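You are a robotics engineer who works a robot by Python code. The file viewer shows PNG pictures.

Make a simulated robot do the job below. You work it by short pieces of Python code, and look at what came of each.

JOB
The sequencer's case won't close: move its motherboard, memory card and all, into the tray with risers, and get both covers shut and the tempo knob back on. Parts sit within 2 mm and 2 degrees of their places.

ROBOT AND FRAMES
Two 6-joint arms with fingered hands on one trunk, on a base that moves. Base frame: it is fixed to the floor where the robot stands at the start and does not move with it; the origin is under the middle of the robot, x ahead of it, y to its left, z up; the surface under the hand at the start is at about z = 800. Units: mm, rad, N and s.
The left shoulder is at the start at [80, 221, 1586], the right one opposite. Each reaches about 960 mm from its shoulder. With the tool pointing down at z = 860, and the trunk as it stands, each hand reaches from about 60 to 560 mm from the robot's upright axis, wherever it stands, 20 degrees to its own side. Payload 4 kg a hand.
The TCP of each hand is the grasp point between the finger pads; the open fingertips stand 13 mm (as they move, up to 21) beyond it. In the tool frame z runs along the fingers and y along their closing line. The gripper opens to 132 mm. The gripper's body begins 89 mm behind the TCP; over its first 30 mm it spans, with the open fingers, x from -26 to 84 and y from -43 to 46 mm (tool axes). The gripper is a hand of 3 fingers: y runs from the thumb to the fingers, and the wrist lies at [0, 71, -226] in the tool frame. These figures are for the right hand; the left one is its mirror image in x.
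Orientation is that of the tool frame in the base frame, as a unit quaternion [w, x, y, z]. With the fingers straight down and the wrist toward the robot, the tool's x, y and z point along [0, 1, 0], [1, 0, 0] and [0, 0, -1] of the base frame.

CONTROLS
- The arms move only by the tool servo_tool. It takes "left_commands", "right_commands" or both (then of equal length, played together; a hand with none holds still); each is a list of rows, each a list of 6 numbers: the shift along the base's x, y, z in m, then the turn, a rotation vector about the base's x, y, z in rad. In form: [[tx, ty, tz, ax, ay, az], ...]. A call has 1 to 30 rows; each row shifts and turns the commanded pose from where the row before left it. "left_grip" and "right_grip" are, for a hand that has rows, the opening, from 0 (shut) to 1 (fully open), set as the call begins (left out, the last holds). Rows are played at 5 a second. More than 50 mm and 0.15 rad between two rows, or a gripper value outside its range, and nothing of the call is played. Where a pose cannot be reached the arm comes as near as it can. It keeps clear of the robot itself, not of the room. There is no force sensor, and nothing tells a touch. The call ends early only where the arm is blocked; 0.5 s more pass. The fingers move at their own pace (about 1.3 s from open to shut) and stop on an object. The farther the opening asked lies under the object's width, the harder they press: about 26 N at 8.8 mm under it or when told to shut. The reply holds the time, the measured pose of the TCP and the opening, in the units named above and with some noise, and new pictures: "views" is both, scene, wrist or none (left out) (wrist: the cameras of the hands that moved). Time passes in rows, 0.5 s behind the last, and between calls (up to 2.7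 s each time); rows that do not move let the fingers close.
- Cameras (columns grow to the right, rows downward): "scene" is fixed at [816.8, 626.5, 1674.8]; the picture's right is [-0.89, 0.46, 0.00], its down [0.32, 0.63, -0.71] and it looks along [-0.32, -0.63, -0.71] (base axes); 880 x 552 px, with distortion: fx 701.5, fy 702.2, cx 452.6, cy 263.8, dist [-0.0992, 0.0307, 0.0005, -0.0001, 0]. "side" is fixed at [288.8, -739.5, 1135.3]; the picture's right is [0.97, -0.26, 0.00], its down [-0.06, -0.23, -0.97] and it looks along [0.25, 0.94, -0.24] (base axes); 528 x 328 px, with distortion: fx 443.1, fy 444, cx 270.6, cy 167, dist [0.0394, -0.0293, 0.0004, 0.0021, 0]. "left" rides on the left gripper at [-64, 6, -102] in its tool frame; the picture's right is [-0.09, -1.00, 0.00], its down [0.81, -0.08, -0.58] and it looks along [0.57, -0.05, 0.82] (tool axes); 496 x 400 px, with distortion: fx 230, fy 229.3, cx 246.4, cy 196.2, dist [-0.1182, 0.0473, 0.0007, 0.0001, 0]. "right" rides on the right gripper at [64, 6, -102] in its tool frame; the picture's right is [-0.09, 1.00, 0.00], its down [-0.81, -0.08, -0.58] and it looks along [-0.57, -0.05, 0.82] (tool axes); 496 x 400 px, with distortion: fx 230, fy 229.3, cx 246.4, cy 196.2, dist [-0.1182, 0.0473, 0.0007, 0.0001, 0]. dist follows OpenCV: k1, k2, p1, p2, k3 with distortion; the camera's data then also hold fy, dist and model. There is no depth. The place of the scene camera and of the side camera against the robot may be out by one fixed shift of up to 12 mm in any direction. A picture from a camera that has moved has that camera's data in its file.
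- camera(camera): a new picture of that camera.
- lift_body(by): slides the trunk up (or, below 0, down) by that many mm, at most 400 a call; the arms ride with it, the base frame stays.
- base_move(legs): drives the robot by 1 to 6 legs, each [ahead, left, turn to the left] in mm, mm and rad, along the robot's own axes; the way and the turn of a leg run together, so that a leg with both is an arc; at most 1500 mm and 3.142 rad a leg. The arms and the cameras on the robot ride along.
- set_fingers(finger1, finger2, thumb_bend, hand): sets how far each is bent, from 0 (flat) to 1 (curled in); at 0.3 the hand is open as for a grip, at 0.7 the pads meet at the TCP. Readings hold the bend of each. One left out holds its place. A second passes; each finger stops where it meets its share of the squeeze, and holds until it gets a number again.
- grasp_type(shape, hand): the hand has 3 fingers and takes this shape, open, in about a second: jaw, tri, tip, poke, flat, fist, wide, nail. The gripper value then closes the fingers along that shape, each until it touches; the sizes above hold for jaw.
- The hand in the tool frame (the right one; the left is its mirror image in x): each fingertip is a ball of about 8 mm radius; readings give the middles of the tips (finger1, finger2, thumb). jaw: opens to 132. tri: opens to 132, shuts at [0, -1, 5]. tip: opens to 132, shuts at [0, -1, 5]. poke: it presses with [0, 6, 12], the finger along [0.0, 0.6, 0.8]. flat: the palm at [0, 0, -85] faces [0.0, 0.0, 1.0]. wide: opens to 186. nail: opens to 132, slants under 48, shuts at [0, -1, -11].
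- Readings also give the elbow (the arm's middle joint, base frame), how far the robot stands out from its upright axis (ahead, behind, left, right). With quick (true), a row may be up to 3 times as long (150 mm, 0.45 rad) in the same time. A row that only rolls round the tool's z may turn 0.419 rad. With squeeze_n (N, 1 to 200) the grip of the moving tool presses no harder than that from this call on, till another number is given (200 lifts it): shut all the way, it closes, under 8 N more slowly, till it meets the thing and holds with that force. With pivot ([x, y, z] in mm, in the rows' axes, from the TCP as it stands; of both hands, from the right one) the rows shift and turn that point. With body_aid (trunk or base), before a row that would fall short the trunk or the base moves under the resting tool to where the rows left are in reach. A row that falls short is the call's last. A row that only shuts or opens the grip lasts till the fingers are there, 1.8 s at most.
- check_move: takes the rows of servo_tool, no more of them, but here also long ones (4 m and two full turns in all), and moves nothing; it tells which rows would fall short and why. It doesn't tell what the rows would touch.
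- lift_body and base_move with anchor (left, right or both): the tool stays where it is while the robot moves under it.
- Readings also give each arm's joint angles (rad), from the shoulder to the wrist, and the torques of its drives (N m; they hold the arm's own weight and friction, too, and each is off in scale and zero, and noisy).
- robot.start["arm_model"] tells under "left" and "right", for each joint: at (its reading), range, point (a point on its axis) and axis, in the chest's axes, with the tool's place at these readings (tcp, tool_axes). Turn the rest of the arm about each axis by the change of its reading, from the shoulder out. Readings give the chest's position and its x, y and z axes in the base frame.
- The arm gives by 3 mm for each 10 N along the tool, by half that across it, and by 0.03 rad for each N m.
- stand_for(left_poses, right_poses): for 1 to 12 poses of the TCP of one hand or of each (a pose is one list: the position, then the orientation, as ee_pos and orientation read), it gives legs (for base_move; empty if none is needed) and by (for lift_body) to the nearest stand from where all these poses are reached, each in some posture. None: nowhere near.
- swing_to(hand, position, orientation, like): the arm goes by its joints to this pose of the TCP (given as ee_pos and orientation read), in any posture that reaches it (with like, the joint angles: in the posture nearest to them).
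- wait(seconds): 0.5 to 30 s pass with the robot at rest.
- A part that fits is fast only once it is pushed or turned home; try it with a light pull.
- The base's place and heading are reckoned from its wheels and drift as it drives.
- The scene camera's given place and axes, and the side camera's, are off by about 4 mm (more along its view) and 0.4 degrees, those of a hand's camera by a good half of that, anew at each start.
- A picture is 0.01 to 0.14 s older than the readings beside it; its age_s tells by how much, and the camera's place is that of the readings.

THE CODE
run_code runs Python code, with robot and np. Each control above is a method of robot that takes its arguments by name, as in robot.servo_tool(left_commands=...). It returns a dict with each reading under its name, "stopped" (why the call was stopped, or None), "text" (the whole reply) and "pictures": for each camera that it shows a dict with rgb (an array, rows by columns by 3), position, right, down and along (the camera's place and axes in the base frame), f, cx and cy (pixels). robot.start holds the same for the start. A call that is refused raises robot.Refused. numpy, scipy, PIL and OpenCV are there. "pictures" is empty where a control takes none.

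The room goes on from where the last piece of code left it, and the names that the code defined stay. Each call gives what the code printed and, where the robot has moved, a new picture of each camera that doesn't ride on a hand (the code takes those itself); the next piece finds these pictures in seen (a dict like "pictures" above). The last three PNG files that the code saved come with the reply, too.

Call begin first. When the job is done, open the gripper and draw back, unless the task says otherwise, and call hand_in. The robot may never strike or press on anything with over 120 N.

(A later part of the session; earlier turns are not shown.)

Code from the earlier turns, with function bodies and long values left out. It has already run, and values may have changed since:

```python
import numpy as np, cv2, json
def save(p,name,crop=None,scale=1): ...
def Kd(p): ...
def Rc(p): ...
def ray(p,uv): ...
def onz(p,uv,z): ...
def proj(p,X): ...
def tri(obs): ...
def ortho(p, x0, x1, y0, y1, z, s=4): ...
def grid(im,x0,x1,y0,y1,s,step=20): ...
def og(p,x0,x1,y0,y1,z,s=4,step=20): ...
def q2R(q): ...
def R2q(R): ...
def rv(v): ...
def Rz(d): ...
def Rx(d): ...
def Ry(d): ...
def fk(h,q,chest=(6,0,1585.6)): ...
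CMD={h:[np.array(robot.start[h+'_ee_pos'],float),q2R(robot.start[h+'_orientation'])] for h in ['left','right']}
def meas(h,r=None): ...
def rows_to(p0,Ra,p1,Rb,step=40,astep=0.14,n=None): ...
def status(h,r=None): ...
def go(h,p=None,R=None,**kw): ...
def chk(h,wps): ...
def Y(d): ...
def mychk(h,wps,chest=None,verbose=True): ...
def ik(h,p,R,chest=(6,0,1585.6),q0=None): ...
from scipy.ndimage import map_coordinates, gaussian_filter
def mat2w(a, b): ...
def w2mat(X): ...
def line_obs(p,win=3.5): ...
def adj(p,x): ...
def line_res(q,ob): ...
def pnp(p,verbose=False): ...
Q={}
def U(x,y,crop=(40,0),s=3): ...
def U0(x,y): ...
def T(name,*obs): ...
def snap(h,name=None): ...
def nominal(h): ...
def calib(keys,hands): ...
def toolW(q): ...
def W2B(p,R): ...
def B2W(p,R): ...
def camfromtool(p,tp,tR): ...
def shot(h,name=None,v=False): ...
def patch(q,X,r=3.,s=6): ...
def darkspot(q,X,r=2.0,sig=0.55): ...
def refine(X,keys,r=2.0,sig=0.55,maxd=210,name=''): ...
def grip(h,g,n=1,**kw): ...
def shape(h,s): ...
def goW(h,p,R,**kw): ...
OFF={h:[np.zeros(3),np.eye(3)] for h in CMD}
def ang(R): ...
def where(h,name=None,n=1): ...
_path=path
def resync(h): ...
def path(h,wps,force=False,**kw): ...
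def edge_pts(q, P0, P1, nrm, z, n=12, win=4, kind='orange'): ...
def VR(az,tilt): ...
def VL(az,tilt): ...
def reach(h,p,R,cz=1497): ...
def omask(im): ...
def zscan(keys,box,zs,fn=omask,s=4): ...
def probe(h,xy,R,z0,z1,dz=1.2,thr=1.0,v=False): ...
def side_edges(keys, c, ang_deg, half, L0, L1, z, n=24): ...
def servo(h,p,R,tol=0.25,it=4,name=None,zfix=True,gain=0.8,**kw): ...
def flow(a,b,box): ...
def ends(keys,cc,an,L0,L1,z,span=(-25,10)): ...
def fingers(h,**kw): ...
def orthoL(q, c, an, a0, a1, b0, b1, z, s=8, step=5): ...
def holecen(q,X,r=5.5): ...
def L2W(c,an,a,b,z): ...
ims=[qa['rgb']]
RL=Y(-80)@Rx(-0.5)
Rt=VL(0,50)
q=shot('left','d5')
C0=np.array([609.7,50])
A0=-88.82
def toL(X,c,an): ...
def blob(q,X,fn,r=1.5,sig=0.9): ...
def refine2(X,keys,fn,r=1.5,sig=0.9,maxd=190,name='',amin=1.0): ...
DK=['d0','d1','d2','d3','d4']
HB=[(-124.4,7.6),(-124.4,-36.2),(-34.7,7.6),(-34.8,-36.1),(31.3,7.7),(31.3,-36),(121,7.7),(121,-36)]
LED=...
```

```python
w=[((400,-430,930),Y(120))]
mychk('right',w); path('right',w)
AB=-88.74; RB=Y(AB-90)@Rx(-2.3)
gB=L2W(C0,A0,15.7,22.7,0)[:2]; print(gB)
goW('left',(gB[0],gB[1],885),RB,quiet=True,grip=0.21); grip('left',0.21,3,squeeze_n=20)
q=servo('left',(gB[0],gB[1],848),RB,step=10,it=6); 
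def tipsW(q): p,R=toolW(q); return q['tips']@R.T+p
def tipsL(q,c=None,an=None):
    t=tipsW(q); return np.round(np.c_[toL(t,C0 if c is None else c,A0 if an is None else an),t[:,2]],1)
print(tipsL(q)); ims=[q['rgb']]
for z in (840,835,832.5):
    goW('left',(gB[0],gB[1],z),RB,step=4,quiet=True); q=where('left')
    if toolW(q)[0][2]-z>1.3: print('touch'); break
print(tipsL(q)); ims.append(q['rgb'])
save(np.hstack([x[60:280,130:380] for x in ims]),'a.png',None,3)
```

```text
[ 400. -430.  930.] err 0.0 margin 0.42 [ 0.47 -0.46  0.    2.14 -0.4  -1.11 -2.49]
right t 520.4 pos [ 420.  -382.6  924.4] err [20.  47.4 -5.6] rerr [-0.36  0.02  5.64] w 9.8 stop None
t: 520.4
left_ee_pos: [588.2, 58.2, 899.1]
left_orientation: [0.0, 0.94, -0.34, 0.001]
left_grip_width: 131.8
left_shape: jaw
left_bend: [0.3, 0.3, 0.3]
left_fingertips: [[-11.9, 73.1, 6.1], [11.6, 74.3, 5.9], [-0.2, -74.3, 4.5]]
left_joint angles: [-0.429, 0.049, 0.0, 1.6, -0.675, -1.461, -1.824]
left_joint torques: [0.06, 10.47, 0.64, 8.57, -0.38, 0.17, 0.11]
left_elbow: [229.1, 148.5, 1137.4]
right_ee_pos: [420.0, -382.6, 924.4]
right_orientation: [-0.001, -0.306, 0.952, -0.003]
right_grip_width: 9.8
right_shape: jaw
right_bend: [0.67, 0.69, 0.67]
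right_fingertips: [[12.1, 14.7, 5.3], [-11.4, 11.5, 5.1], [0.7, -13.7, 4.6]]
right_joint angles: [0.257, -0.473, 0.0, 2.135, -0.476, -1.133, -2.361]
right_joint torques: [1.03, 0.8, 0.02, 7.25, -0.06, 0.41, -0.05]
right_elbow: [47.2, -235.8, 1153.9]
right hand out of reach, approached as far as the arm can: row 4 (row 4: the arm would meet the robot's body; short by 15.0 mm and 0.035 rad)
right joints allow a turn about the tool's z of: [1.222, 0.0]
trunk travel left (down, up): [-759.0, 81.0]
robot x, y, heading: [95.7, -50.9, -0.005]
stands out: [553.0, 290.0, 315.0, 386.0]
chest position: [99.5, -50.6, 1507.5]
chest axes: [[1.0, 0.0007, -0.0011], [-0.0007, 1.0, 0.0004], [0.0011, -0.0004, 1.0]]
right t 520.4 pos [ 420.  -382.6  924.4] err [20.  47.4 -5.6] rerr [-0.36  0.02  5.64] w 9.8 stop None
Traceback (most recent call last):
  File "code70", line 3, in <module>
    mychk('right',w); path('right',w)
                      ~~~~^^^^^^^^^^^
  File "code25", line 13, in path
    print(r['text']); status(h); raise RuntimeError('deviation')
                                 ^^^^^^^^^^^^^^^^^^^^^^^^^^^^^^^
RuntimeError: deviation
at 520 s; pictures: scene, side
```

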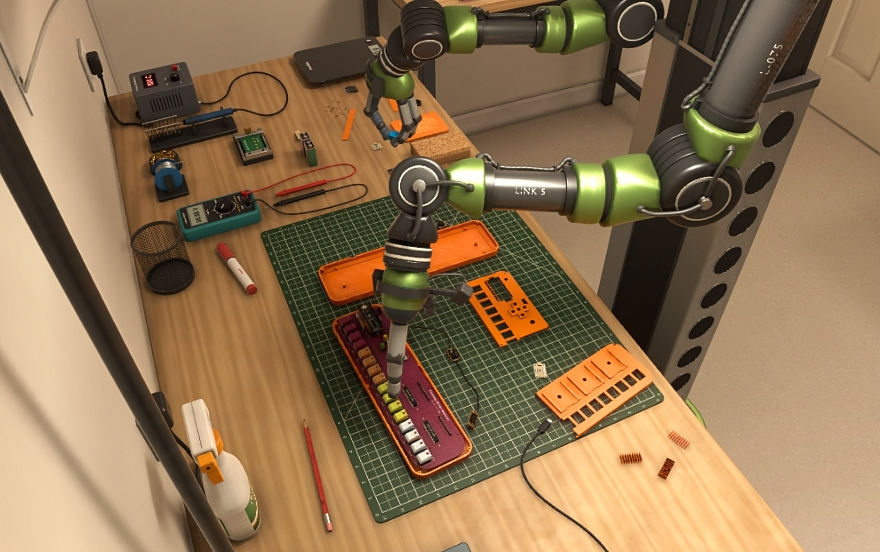

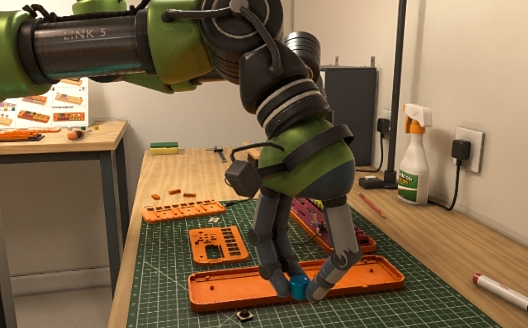

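```python
resync('right')
def rchk(h,wps):
    rows=[];p,R=CMD[h]
    for w in wps:
        p1=np.array(w[0],float) if w[0] is not None else p; R1=w[1] if w[1] is not None else R
        rows+=rows_to(p,R,p1,R1,100,0.3); p,R=p1,R1
    r=robot.check_move(**{h+'_commands':[[float(x) for x in r] for r in rows]})
    return 'every row is in reach' in r['text'], r['text']
def path(h,wps,force=False,**kw):
    big=sum(np.linalg.norm(np.array(w[0])-CMD[h][0]) for w in wps if w[0] is not None)>25 or any(w[1] is not None and np.abs(ang(w[1]@CMD[h][1].T)).max()>5 for w in wps)
    if not force and big:
        ok,t=rchk(h,wps)
        if not ok: print(t); mychk(h,wps); raise RuntimeError('out of reach')
    r=_path(h,wps,**kw); p,R=meas(h)
    if 'short' in r['text'] or np.linalg.norm(p-CMD[h][0])>10 or np.abs(ang(R@CMD[h][1].T)).max()>2.5:
        print(r['text']); status(h); raise RuntimeError('deviation')
    return r
path('right',[((520,-400,940),Y(120)),((580,-500,955),Y(120))])
AB=-88.74; RB=Y(AB-90)@Rx(-2.3)
gB=L2W(C0,A0,15.7,22.7,0)[:2]; print(gB)
goW('left',(gB[0],gB[1],885),RB,quiet=True,grip=0.21); grip('left',0.21,3,squeeze_n=20)
q=servo('left',(gB[0],gB[1],848),RB,step=10,it=6); 
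def tipsW(q): p,R=toolW(q); return q['tips']@R.T+p
def tipsL(q,c=None,an=None):
    t=tipsW(q); return np.round(np.c_[toL(t,C0 if c is None else c,A0 if an is None else an),t[:,2]],1)
print(tipsL(q)); ims=[q['rgb']]
for z in (840,835,832.5):
    goW('left',(gB[0],gB[1],z),RB,step=4,quiet=True); q=where('left')
    if toolW(q)[0][2]-z>1.3: print('touch'); break
print(tipsL(q)); ims.append(q['rgb'])
save(np.hstack([x[60:280,130:380] for x in ims]),'a.png',None,3)
```

```text
right t 523.4 pos [ 578.2 -500.9  956.3] err [-1.8 -0.9  1.3] rerr [ 0.3   0.2  -0.34] w 11.1 stop None
[632.71850292  34.7708003 ]
left g 0.21 w 27.1 [[-12.5, 21.8, 6.5], [11.6, 22.3, 5.3], [-0.6, -22.8, 3.7]] [0.61, 0.61, 0.61] None
left at [632.86  34.2  847.2 ] err [-0.14  0.57  0.8 ] [ 0.17 -0.24  0.19] off [2.6 1.  1.9] n 630
[[  3.7   0.8 841.6]
 [ 27.8   0.3 842.9]
 [ 15.7  45.4 842.5]]
left W [632.64  34.07 839.84] vs cmd [-0.08 -0.7  -0.16] [-0.19  0.22 -0.18] read-pnp [ 1.5  0.  -0.7] n 605 w 27.1
left W [633.07  34.85 835.16] vs cmd [0.35 0.08 0.16] [-0.18  0.22 -0.18] read-pnp [ 0.8 -0.3 -0.8] n 600 w 27.1
left W [633.03  34.67 832.79] vs cmd [ 0.32 -0.1   0.29] [-0.18  0.22 -0.18] read-pnp [ 1.4 -0.5 -0.7] n 601 w 27.1
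[[  3.3   1.  827.2]
 [ 27.4   0.5 828.5]
 [ 15.3  45.6 828.1]]
at 535 s; pictures: scene, side, a.png
```

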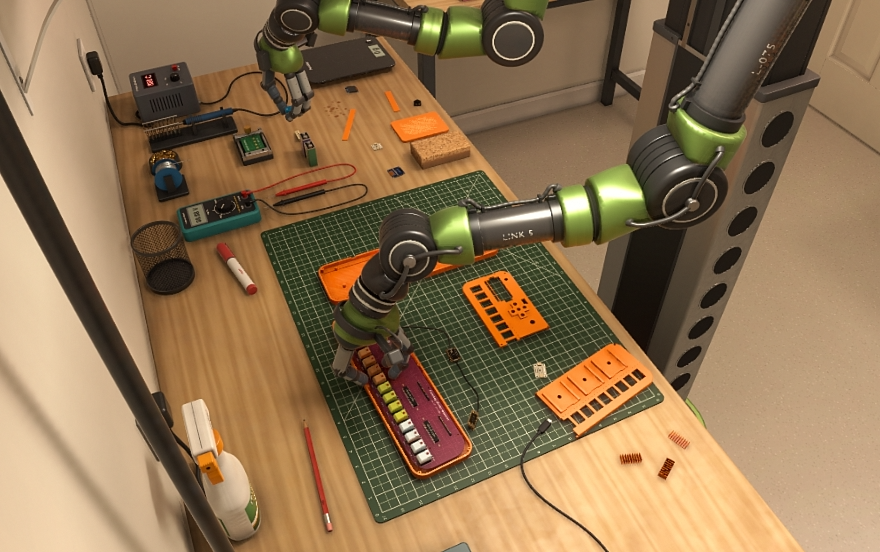

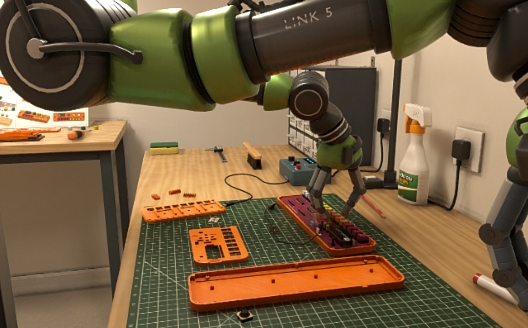

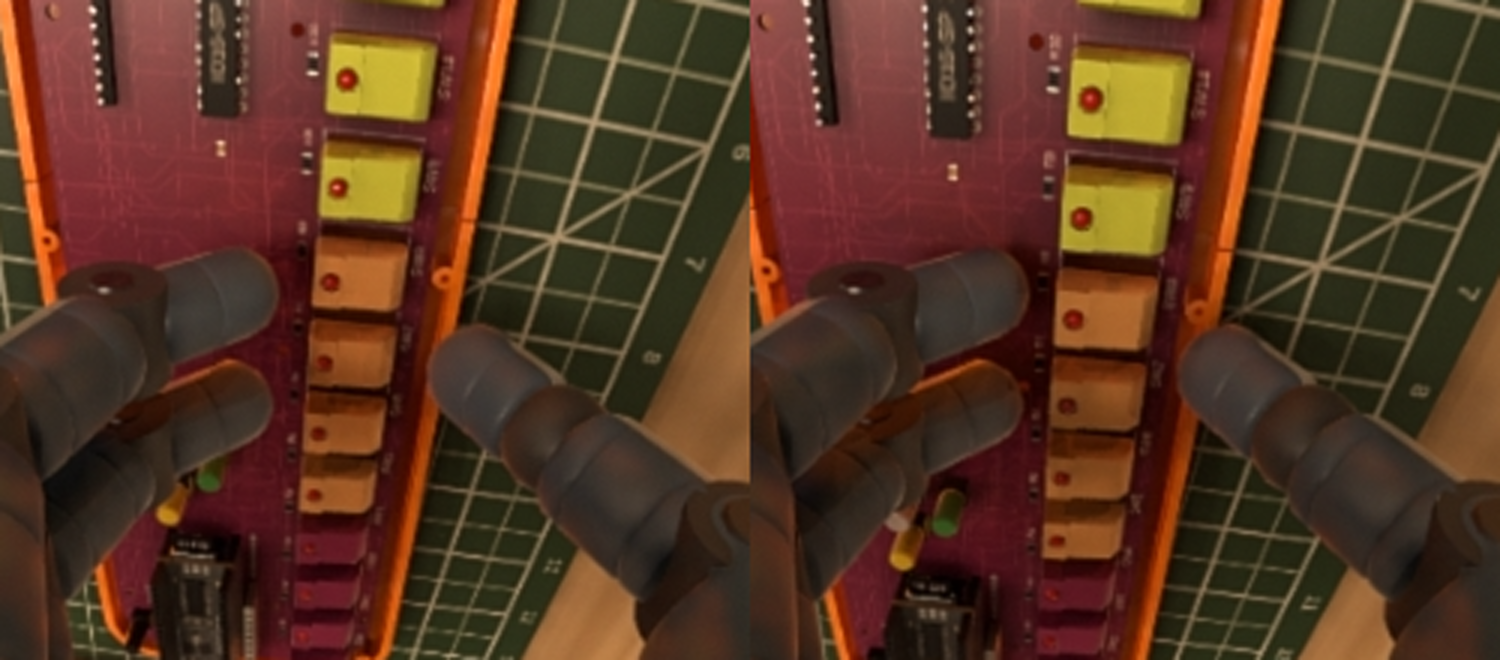

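```python
grip('left',0.155,3); q=where('left'); print(tipsL(q))
for z in (831.3,830.2):
    goW('left',(gB[0],gB[1],z),RB,step=4,quiet=True); q=where('left')
    if toolW(q)[0][2]-z>0.9: print('touch'); break
print(tipsL(q)); Q['pre']=q; zg=z
grip('left',0.0,6,squeeze_n=18); q=where('left','bg'); print(tipsL(q))
def ledfit(q,X):
    Xs,a=blob(q,X,lambda im:-im[...,1],2.5,1.2); return Xs
for i in (5,6,7,8,9,10): print(i+1,np.round(toL(ledfit(Q['pre'],LED[i]),C0,A0)-toL(LED[i],C0,A0),2),np.round(toL(ledfit(q,LED[i]),C0,A0)-toL(LED[i],C0,A0),2))
save(np.hstack([x['rgb'][80:260,160:340] for x in (Q['pre'],q)]),'a.png',None,4)
```

```text
left g 0.15 w 19.7 [[-12.0, 17.7, 4.7], [11.8, 18.2, 5.9], [0.6, -19.8, 4.3]] [0.64, 0.64, 0.64] None
left W [633.02  34.67 832.81] vs cmd [ 0.3  -0.1   0.31] [-0.18  0.22 -0.18] read-pnp [ 1.4 -0.5 -0.8] n 615 w 20.0
[[  3.8   5.1 828.9]
 [ 27.9   5.7 828.8]
 [ 16.5  42.6 827.6]]
left W [633.    34.59 832.15] vs cmd [ 0.29 -0.18  0.85] [-0.18  0.22 -0.18] read-pnp [ 0.8 -0.3  1.1] n 618 w 20.4
left W [633.45  34.52 831.72] vs cmd [ 0.73 -0.25  1.52] [-0.17  0.08 -0.17] read-pnp [ 0.8 -0.3  1. ] n 630 w 20.6
touch
[[  3.9   5.6 827.7]
 [ 28.    6.1 827.7]
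 [ 16.4  42.8 827.6]]
left g 0.00 w 14.4 [[-12.0, 13.8, 4.6], [11.7, 14.2, 4.8], [0.0, -12.7, 3.3]] [0.66, 0.66, 0.66] None
left W [633.08  34.47 830.84] vs cmd [ 0.36 -0.3   0.64] [-0.17  0.17 -0.15] read-pnp [ 1.7 -1.3  0.3] n 637 w 14.4
[[  4.    9.1 826.8]
 [ 27.7   8.7 826.7]
 [ 16.   35.6 827. ]]
6 [0.08 0.81] [0.07 0.44]
7 [0.08 0.81] [0.07 0.44]
8 [-0.17  0.82] [-0.18  0.32]
9 [0.07 0.56] [ 0.06 -0.06]
10 [-0.17  0.69] [-0.19 -0.18]
11 [-0.3   0.57] [-0.19 -0.06]
at 541 s; pictures: scene, side, a.png
```

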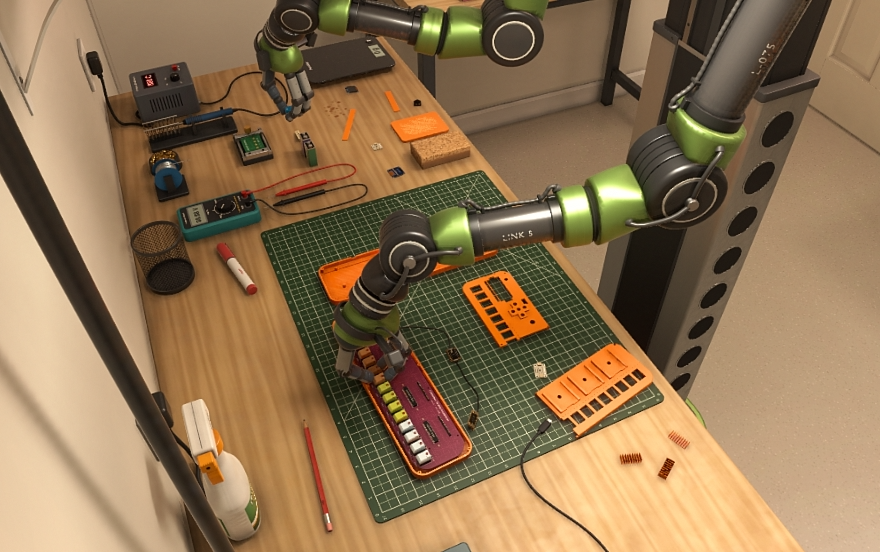

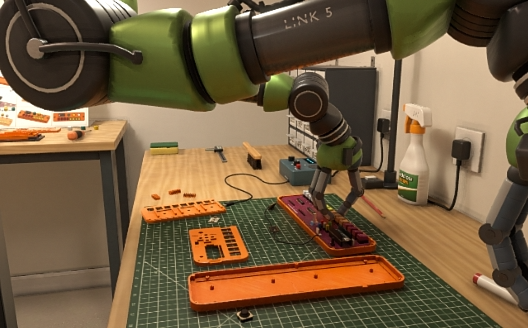

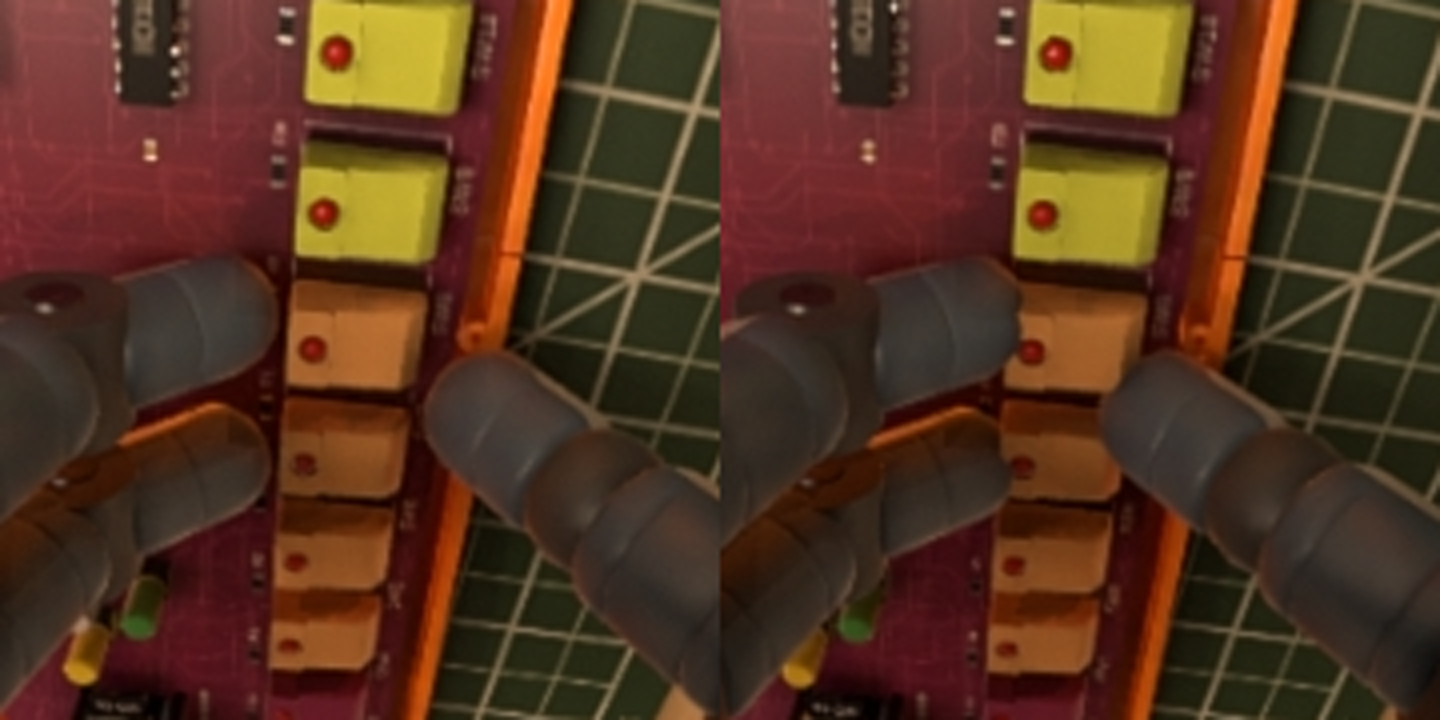

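```python
def gflow(a,b,box):
    sl=(slice(box[1],box[3]),slice(box[0],box[2]))
    f=lambda q:(lambda g:(gaussian_filter(g,0.7)-gaussian_filter(g,6)).astype('f4'))(np.log(q['rgb'].astype('f4').sum(2)+20))[sl]
    try:
        _,W=cv2.findTransformECC(f(a),f(b),np.eye(2,3,dtype='f4'),cv2.MOTION_TRANSLATION); return np.round(W[:,2],2)
    except Exception: return None
BX=[(235,10,290,70),(230,80,280,145),(180,10,215,110),(135,10,165,110),(175,255,225,300),(225,235,255,290)]
qa=Q['bg']
goW('left',(gB[0],gB[1],835),RB,step=2,quiet=True); q1=where('left'); print(tipsL(q1))
robot.wait(seconds=5); q2=where('left')
for b in BX: print(b,gflow(qa,q1,b),gflow(q1,q2,b))
save(np.hstack([x['rgb'][0:320,100:350] for x in (qa,q2)]),'a.png',None,3)
```

```text
left W [633.51  34.98 835.72] vs cmd [0.79 0.21 0.72] [-0.19  0.15 -0.17] read-pnp [-0.1 -0.2  0.5] n 637 w 12.3
[[  3.1  13.3 831.6]
 [ 26.4  11.7 832.6]
 [ 15.5  33.6 834.1]]
left W [633.32  34.87 835.73] vs cmd [0.6  0.1  0.73] [-0.2   0.16 -0.18] read-pnp [-0.1 -0.2  0.5] n 640 w 12.3
(235, 10, 290, 70) [4.41 0.65] [-0.03 -0.01]
(230, 80, 280, 145) [ 4.31 -1.88] [-0.02 -0.02]
(180, 10, 215, 110) [0.99 0.17] [-0.02 -0.02]
(135, 10, 165, 110) None [-0.03 -0.03]
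(175, 255, 225, 300) [2.2  6.53] [-0.01  0.04]
(225, 235, 255, 290) None [ 0.02 -0.03]
at 548 s; pictures: scene, side, a.png
```

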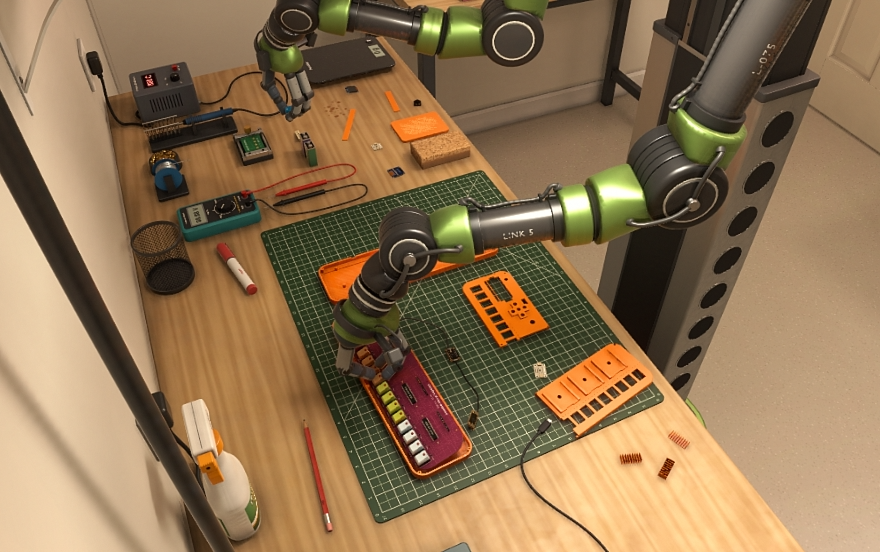

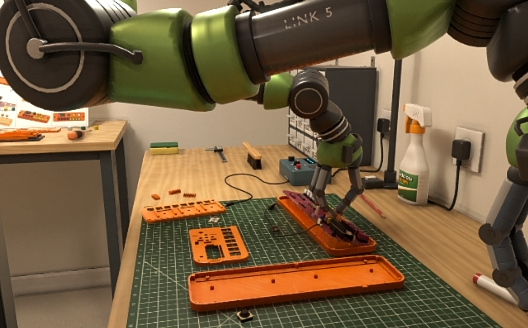

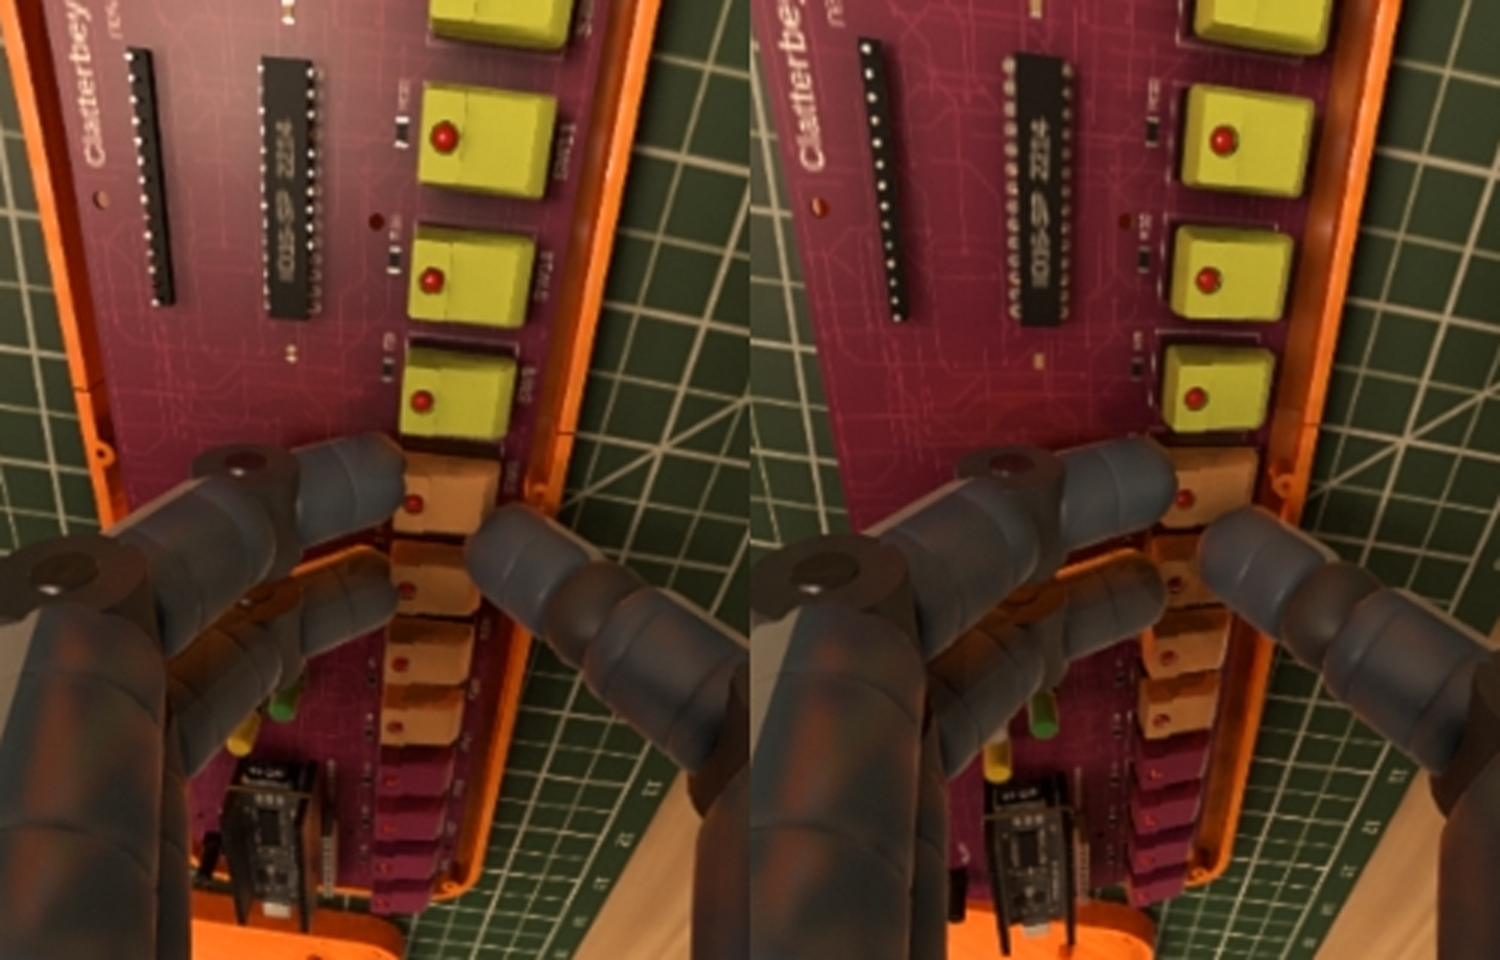

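```python
save(q2,'c.png',(200,120,300,230),10)
goW('left',(gB[0],gB[1],833.5),RB,step=0.7,quiet=True); q=where('left'); ims=[q['rgb']]
grip('left',0.0,4,squeeze_n=6); q=where('left'); ims.append(q['rgb'])
grip('left',0.125,4); q=where('left'); ims.append(q['rgb'])
save(np.hstack([x[0:320,100:350] for x in ims]),'a.png',None,2)
```

```text
left W [633.17  34.82 834.94] vs cmd [0.45 0.05 1.44] [-0.19  0.17 -0.16] read-pnp [ 0.3 -0.8 -0.1] n 629 w 12.2
left g 0.00 w 10.4 [[-11.9, 13.2, 5.4], [12.5, 13.1, 5.5], [0.6, -9.5, 1.7]] [0.67, 0.67, 0.68] None
left W [633.35  34.71 835.18] vs cmd [ 0.64 -0.06  1.68] [-0.19  0.16 -0.18] read-pnp [ 0.3 -0.8 -0.1] n 626 w 10.7
left g 0.12 w 15.8 [[-12.5, 16.3, 4.8], [11.9, 16.2, 5.1], [0.3, -12.9, 2.3]] [0.65, 0.66, 0.66] None
left W [633.43  34.7  834.45] vs cmd [ 0.71 -0.07  0.95] [-0.18  0.19 -0.18] read-pnp [-0.4 -1.6 -1.3] n 629 w 15.8
at 553 s; pictures: scene, side, c.png, a.png
```

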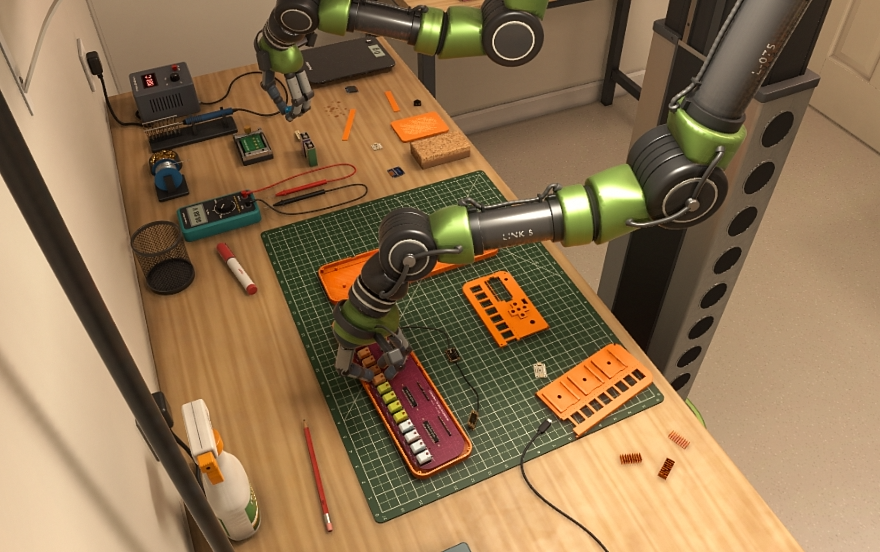

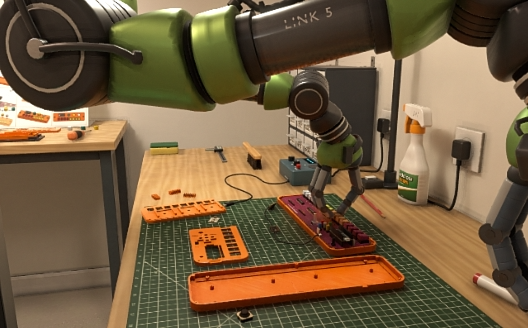

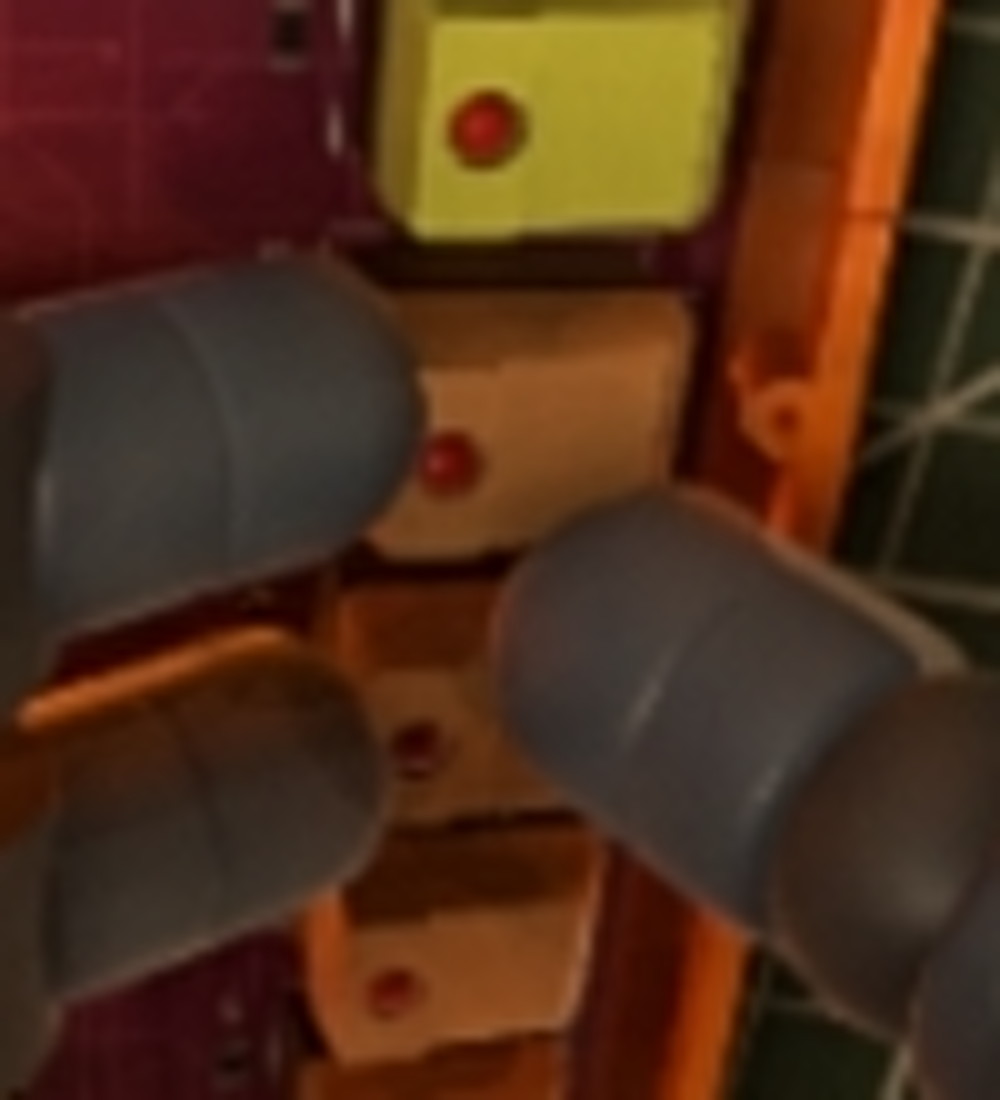

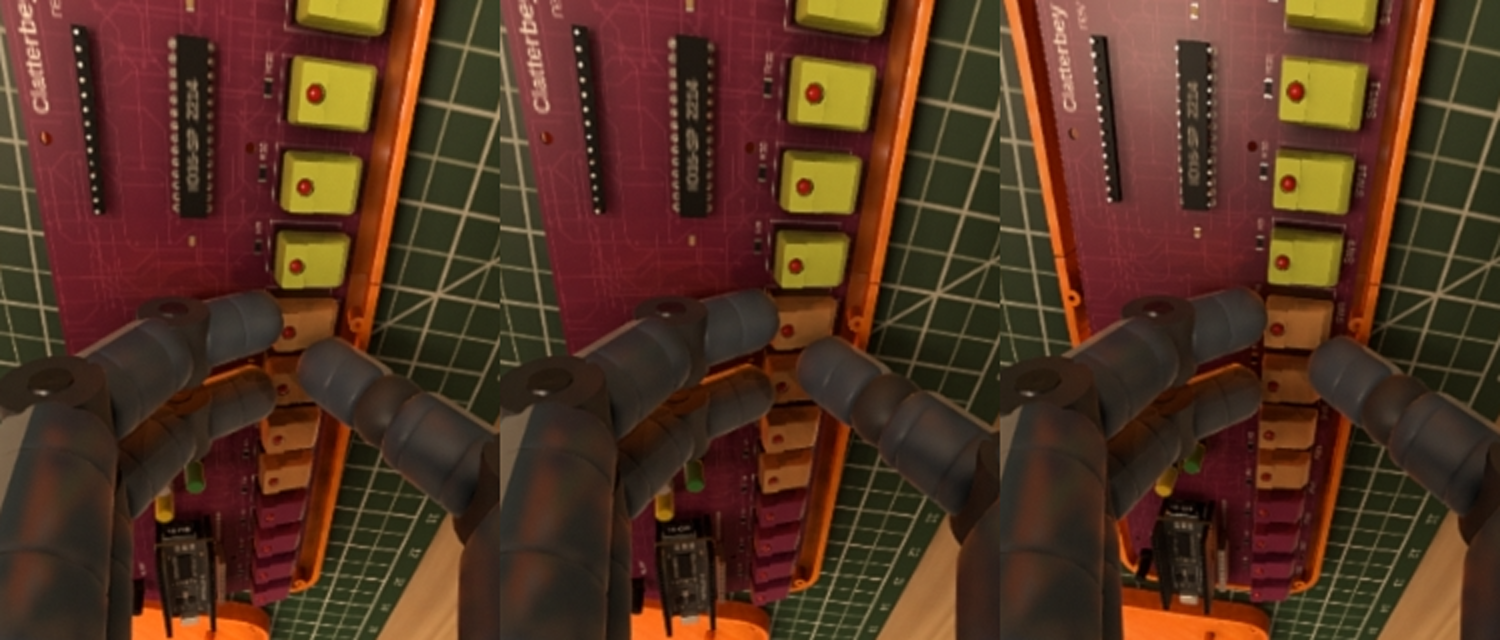

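```python
grip('left',0.2,3,squeeze_n=10); goW('left',(gB[0],gB[1],865),Y(AB-90),step=6,quiet=True); grip('left',1.0,4)
q=where('left','e0')
goW('left',(605,-50,868),Y(-178),quiet=True); q=where('left','e1')
def fit2d(P,Qq):
    P=np.array(P)[:,:2];Qq=np.array(Qq)[:,:2]; p=P.mean(0);q_=Qq.mean(0); A=P-p;B=Qq-q_
    th=np.arctan2((A[:,0]*B[:,1]-A[:,1]*B[:,0]).sum(),(A*B).sum()); R=Rz(np.degrees(th))[:2,:2]
    return np.degrees(th),q_-R@p,np.abs(A@R.T-B).max()
def visible(q,X,maxd=200):
    uv=proj(q,X)[0]; c=(X-q['position'])@Rc(q).T
    return c[2]>20 and np.linalg.norm(c)<maxd and np.hypot(c[0],c[1])<1.4*c[2] and 8<uv[0]<488 and 8<uv[1]<392
for k in ['e0','e1']:
    print(k,[ (i+1,tuple(np.round(toL(ledfit(Q[k],LED[i]),C0,A0)-toL(LED[i],C0,A0),1).tolist())) for i in range(12) if visible(Q[k],LED[i])])
save(Q['e1'],'a.png',(120,0,400,220),4)
# low view along the key row from the left end
Rv=VL(-60,52)
w=[((600,100,900),Y(-160)),((640,175,900),Rv),((650,165,862),Rv)]
print(rchk('left',w)); mychk('left',w)
```

```text
left g 0.20 w 26.9 [[-11.4, 20.9, 4.8], [12.7, 20.0, 5.0], [0.5, -22.1, 3.6]] [0.62, 0.62, 0.62] None
left g 1.00 w 131.2 [[-11.7, 73.7, 5.6], [11.7, 73.8, 5.2], [0.3, -75.1, 3.3]] [0.3, 0.29, 0.31] None
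left W [633.34  33.81 865.58] vs cmd [ 0.62 -0.96  0.58] [-0.31  0.4  -0.18] read-pnp [ 0.3 -0.7  0.9] n 620 w 131.2
left W [605.2  -50.34 867.92] vs cmd [ 0.2  -0.34 -0.08] [-0.18  0.43  0.09] read-pnp [ 1.6 -1.2  0.6] n 829 w 131.2
e0 [(6, (-0.2, 0.7)), (7, (-0.2, 0.6)), (8, (-0.4, 0.7)), (9, (-0.2, 0.6)), (10, (-0.2, 0.8)), (11, (-0.5, 0.7)), (12, (-0.3, 0.6))]
e1 [(10, (-0.0, 0.7)), (11, (-0.3, 0.8)), (12, (-0.1, 0.6))]
(False, 'left hand would fall short: row 6, 7 (row 6: joint 6 at its end (1 is at the shoulder); short by 12.0 mm and 0.122 rad; another posture of the arm reaches the last pose; with body_aid the robot looks for a place from which the rows are in reach)\nleft fingertips at the last pose, as now bent (base frame): [[582.0, 130.0, 848.0], [590.0, 117.0, 867.0], [715.0, 199.0, 858.0]]')
[600. 100. 900.] err 0.0 margin 0.55 [-0.25 -0.04  0.    1.7  -0.42 -1.1  -2.45]
[640. 175. 900.] err 21.5 margin 0.00 [ 0.33 -0.1   0.    1.56  0.79 -0.65 -3.  ]
[650. 165. 862.] err 31.1 margin 0.00 [ 0.27 -0.06  0.    1.43  0.78 -0.54 -3.  ]
at 559 s; pictures: scene, side, a.png
```

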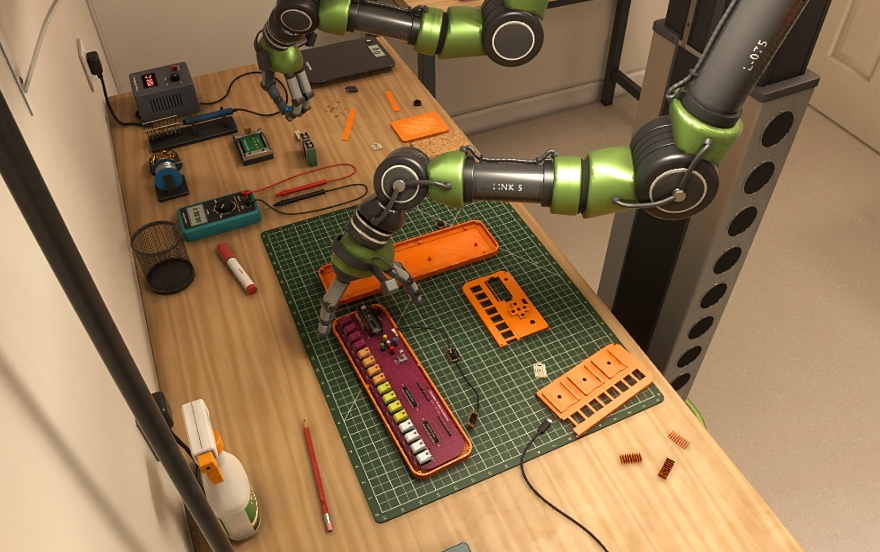

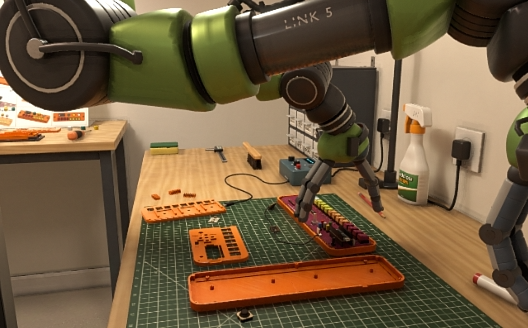

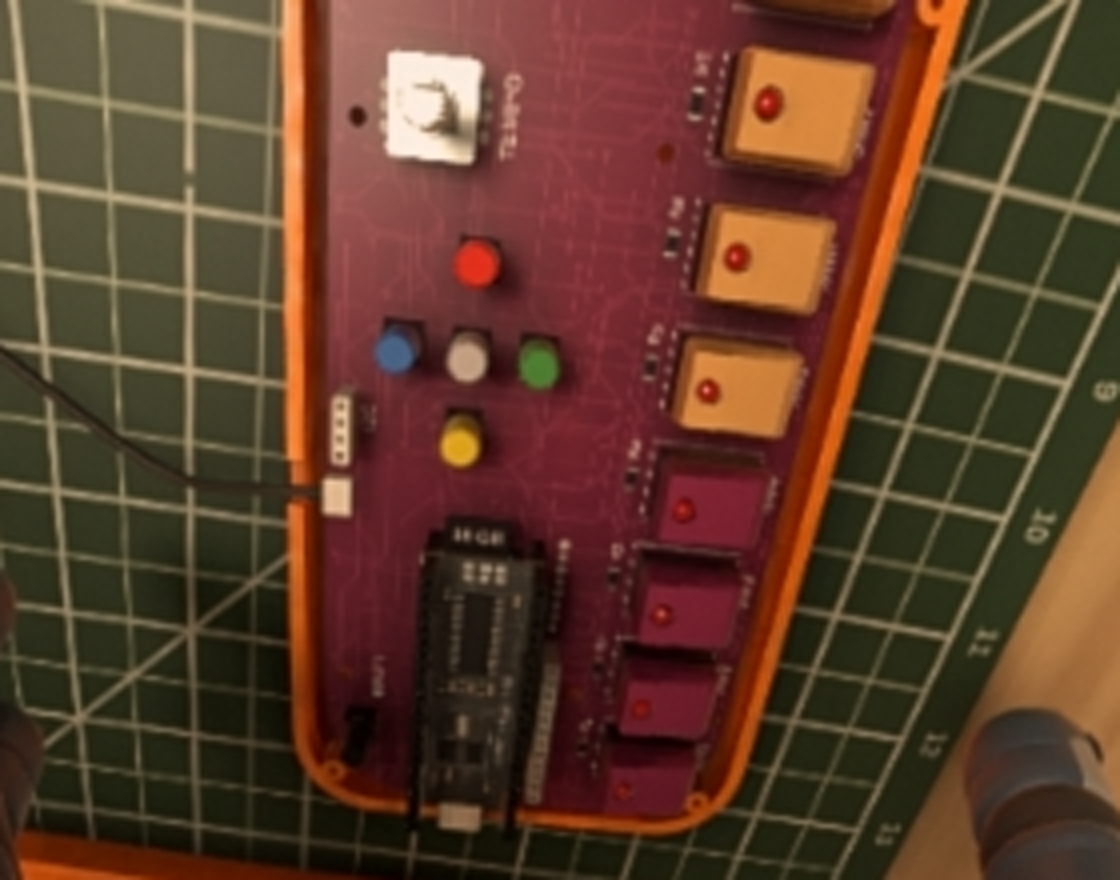

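```python
for az,tl in [(-50,40),(-40,45),(-30,45)]:
    Rv=VL(az,tl); w=[((600,100,900),Y(-150)),((640,180,900),Rv),((648,182,862),Rv)]
    ok,t=rchk('left',w); print(az,tl,ok)
    if ok: break
path('left',w); q=where('left','e2')
uv=proj(q,L2W(C0,A0,-137,23,823))[0]; print(uv,np.round(toL(q['position'],C0,A0)),q['position'][2])
im=q['rgb'].copy(); x0,y0=int(uv[0])-70,int(uv[1])-50
big=cv2.resize(im[y0:y0+100,x0:x0+140],None,fx=9,fy=9,interpolation=cv2.INTER_CUBIC)
for b in (14,18,22,26,30,34):
    for z in (815.4,822,826,830):
        u=(proj(q,L2W(C0,A0,-143.3,b+0.7,z))[0]-[x0,y0]+.5)*9; cv2.circle(big,tuple(int(v) for v in u),3,(0,255,255),-1)
save(big[::-1,::-1],'a.png')
```

```text
-50 40 True
left t 562.1 pos [643.9 181.2 860.3] err [-4.1 -0.8 -1.7] rerr [-0.35 -0.18  0.22] w 131.2 stop None
left W [645.98 180.59 859.4 ] vs cmd [-1.08  0.07  0.25] [-0.03  0.34  0.18] read-pnp [ 1.3 -1.7 -1. ] n 279 w 131.2
[236.71574553 106.80698399] [-216.  -37.] 895.6549043784073
at 562 s; pictures: scene, side, a.png
```

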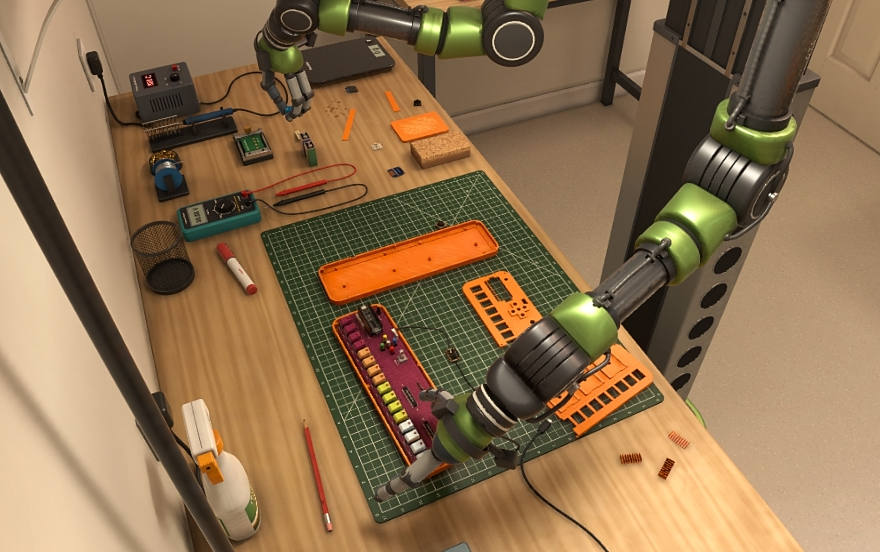

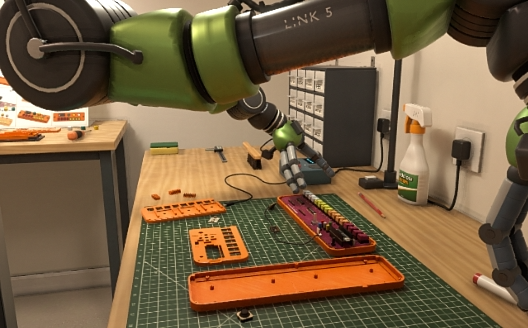

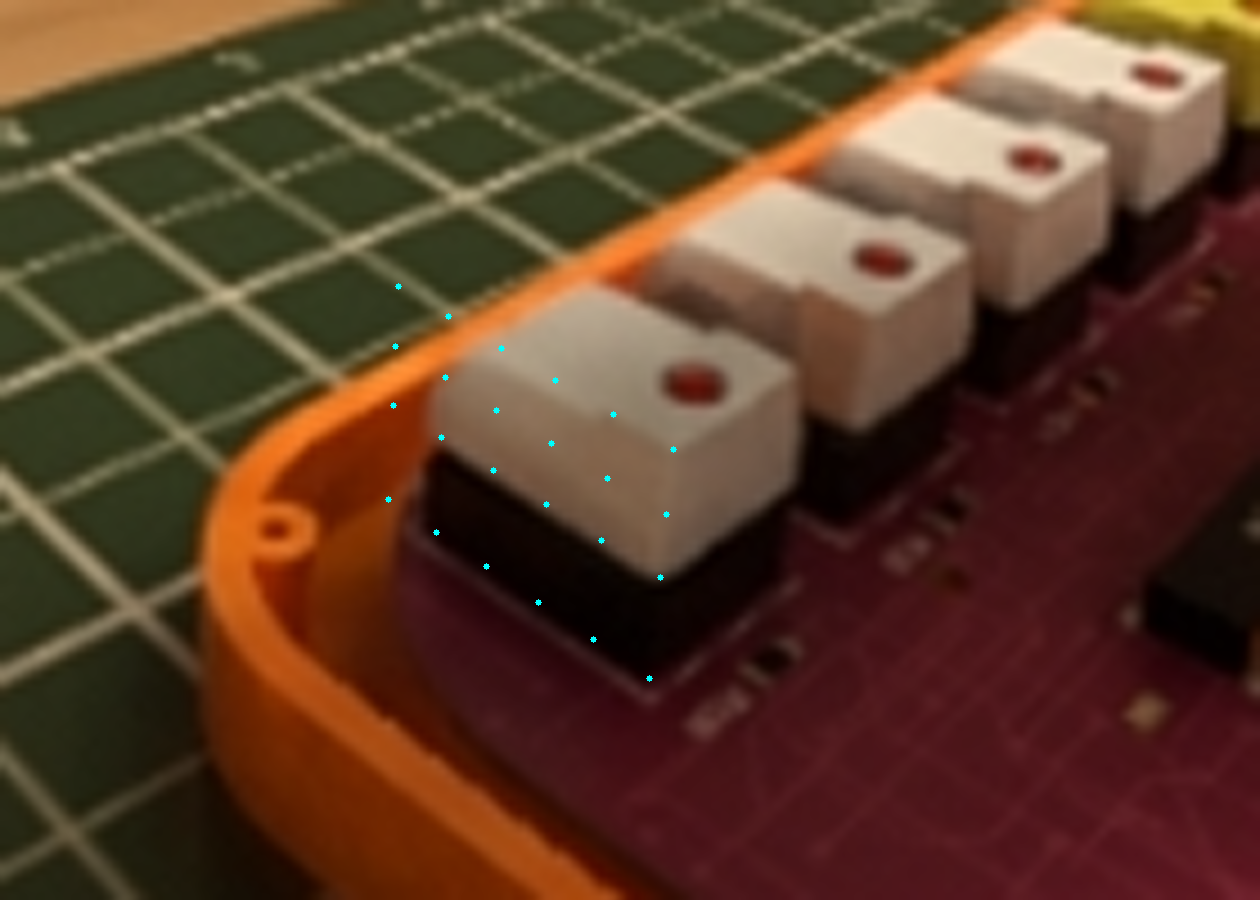

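```python
path('left',[((640,180,900),Rv),((600,100,900),Y(-150)),((630,44,890),Y(AB-90))])
shape('left','nail'); grip('left',0.155,6)
RB=Y(AB-90)@Rx(-1.0)
gB=L2W(C0,A0,6.4,22.3,0)[:2]
q=servo('left',(gB[0],gB[1],831),RB,step=10,it=6); print(tipsL(q))
for z in (824,819,816.5,815,813.8,812.7):
    goW('left',(gB[0],gB[1],z),RB,step=4,quiet=True); q=where('left')
    if toolW(q)[0][2]-z>1.1: print('touch'); break
print(tipsL(q))
save(q,'a.png',(150,90,350,260),5)
```

```text
left t 565.2 pos [630.3  42.1 890.2] err [ 0.3 -1.9  0.2] rerr [-0.24  0.08 -0.05] w 131.2 stop None
left nail 131.2 [[-11.7, 73.7, 5.6], [11.7, 73.8, 5.2], [0.3, -75.1, 3.3]] [0.3, 0.29, 0.31]
left g 0.15 w 20.0 [[-12.3, 18.3, -10.4], [11.6, 17.8, -10.9], [0.0, -19.4, -12.7]] [0.7, 0.7, 0.48] None
left at [632.28  43.65 831.23] err [-0.15  0.41 -0.23] [ 0.05 -0.34 -0.19] off [2.3 0.2 1.8] n 506
[[ -5.4   4.3 842. ]
 [ 18.5   5.  842.5]
 [  6.7  42.1 843.5]]
left W [632.34  43.48 824.1 ] vs cmd [ 0.22 -0.59  0.1 ] [-0.04  0.35  0.17] read-pnp [ 1.1  0.7 -1.2] n 474 w 20.0
left W [632.32  43.35 819.52] vs cmd [ 0.19 -0.71  0.52] [-0.04  0.36  0.18] read-pnp [ 0.4 -0.8  0.5] n 473 w 20.0
left W [631.59  43.48 816.35] vs cmd [-0.54 -0.58 -0.15] [-0.04  0.37  0.19] read-pnp [ 0.6 -0.7 -0.4] n 471 w 20.0
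left W [631.6   43.35 815.41] vs cmd [-0.53 -0.71  0.41] [-0.05  0.33  0.19] read-pnp [ 0.7 -0.5  0. ] n 457 w 20.0
left W [631.98  43.31 814.89] vs cmd [-0.15 -0.75  1.09] [-0.07  0.23  0.2 ] read-pnp [-0.2  0.9  0.8] n 448 w 20.6
left W [632.46  43.41 814.57] vs cmd [ 0.33 -0.65  1.87] [-0.1   0.16  0.14] read-pnp [-0.3  0.9  0.9] n 448 w 20.4
touch
[[ -5.2   4.5 825.3]
 [ 18.7   5.1 825.8]
 [  7.1  41.2 825.7]]
at 582 s; pictures: scene, side, a.png
```

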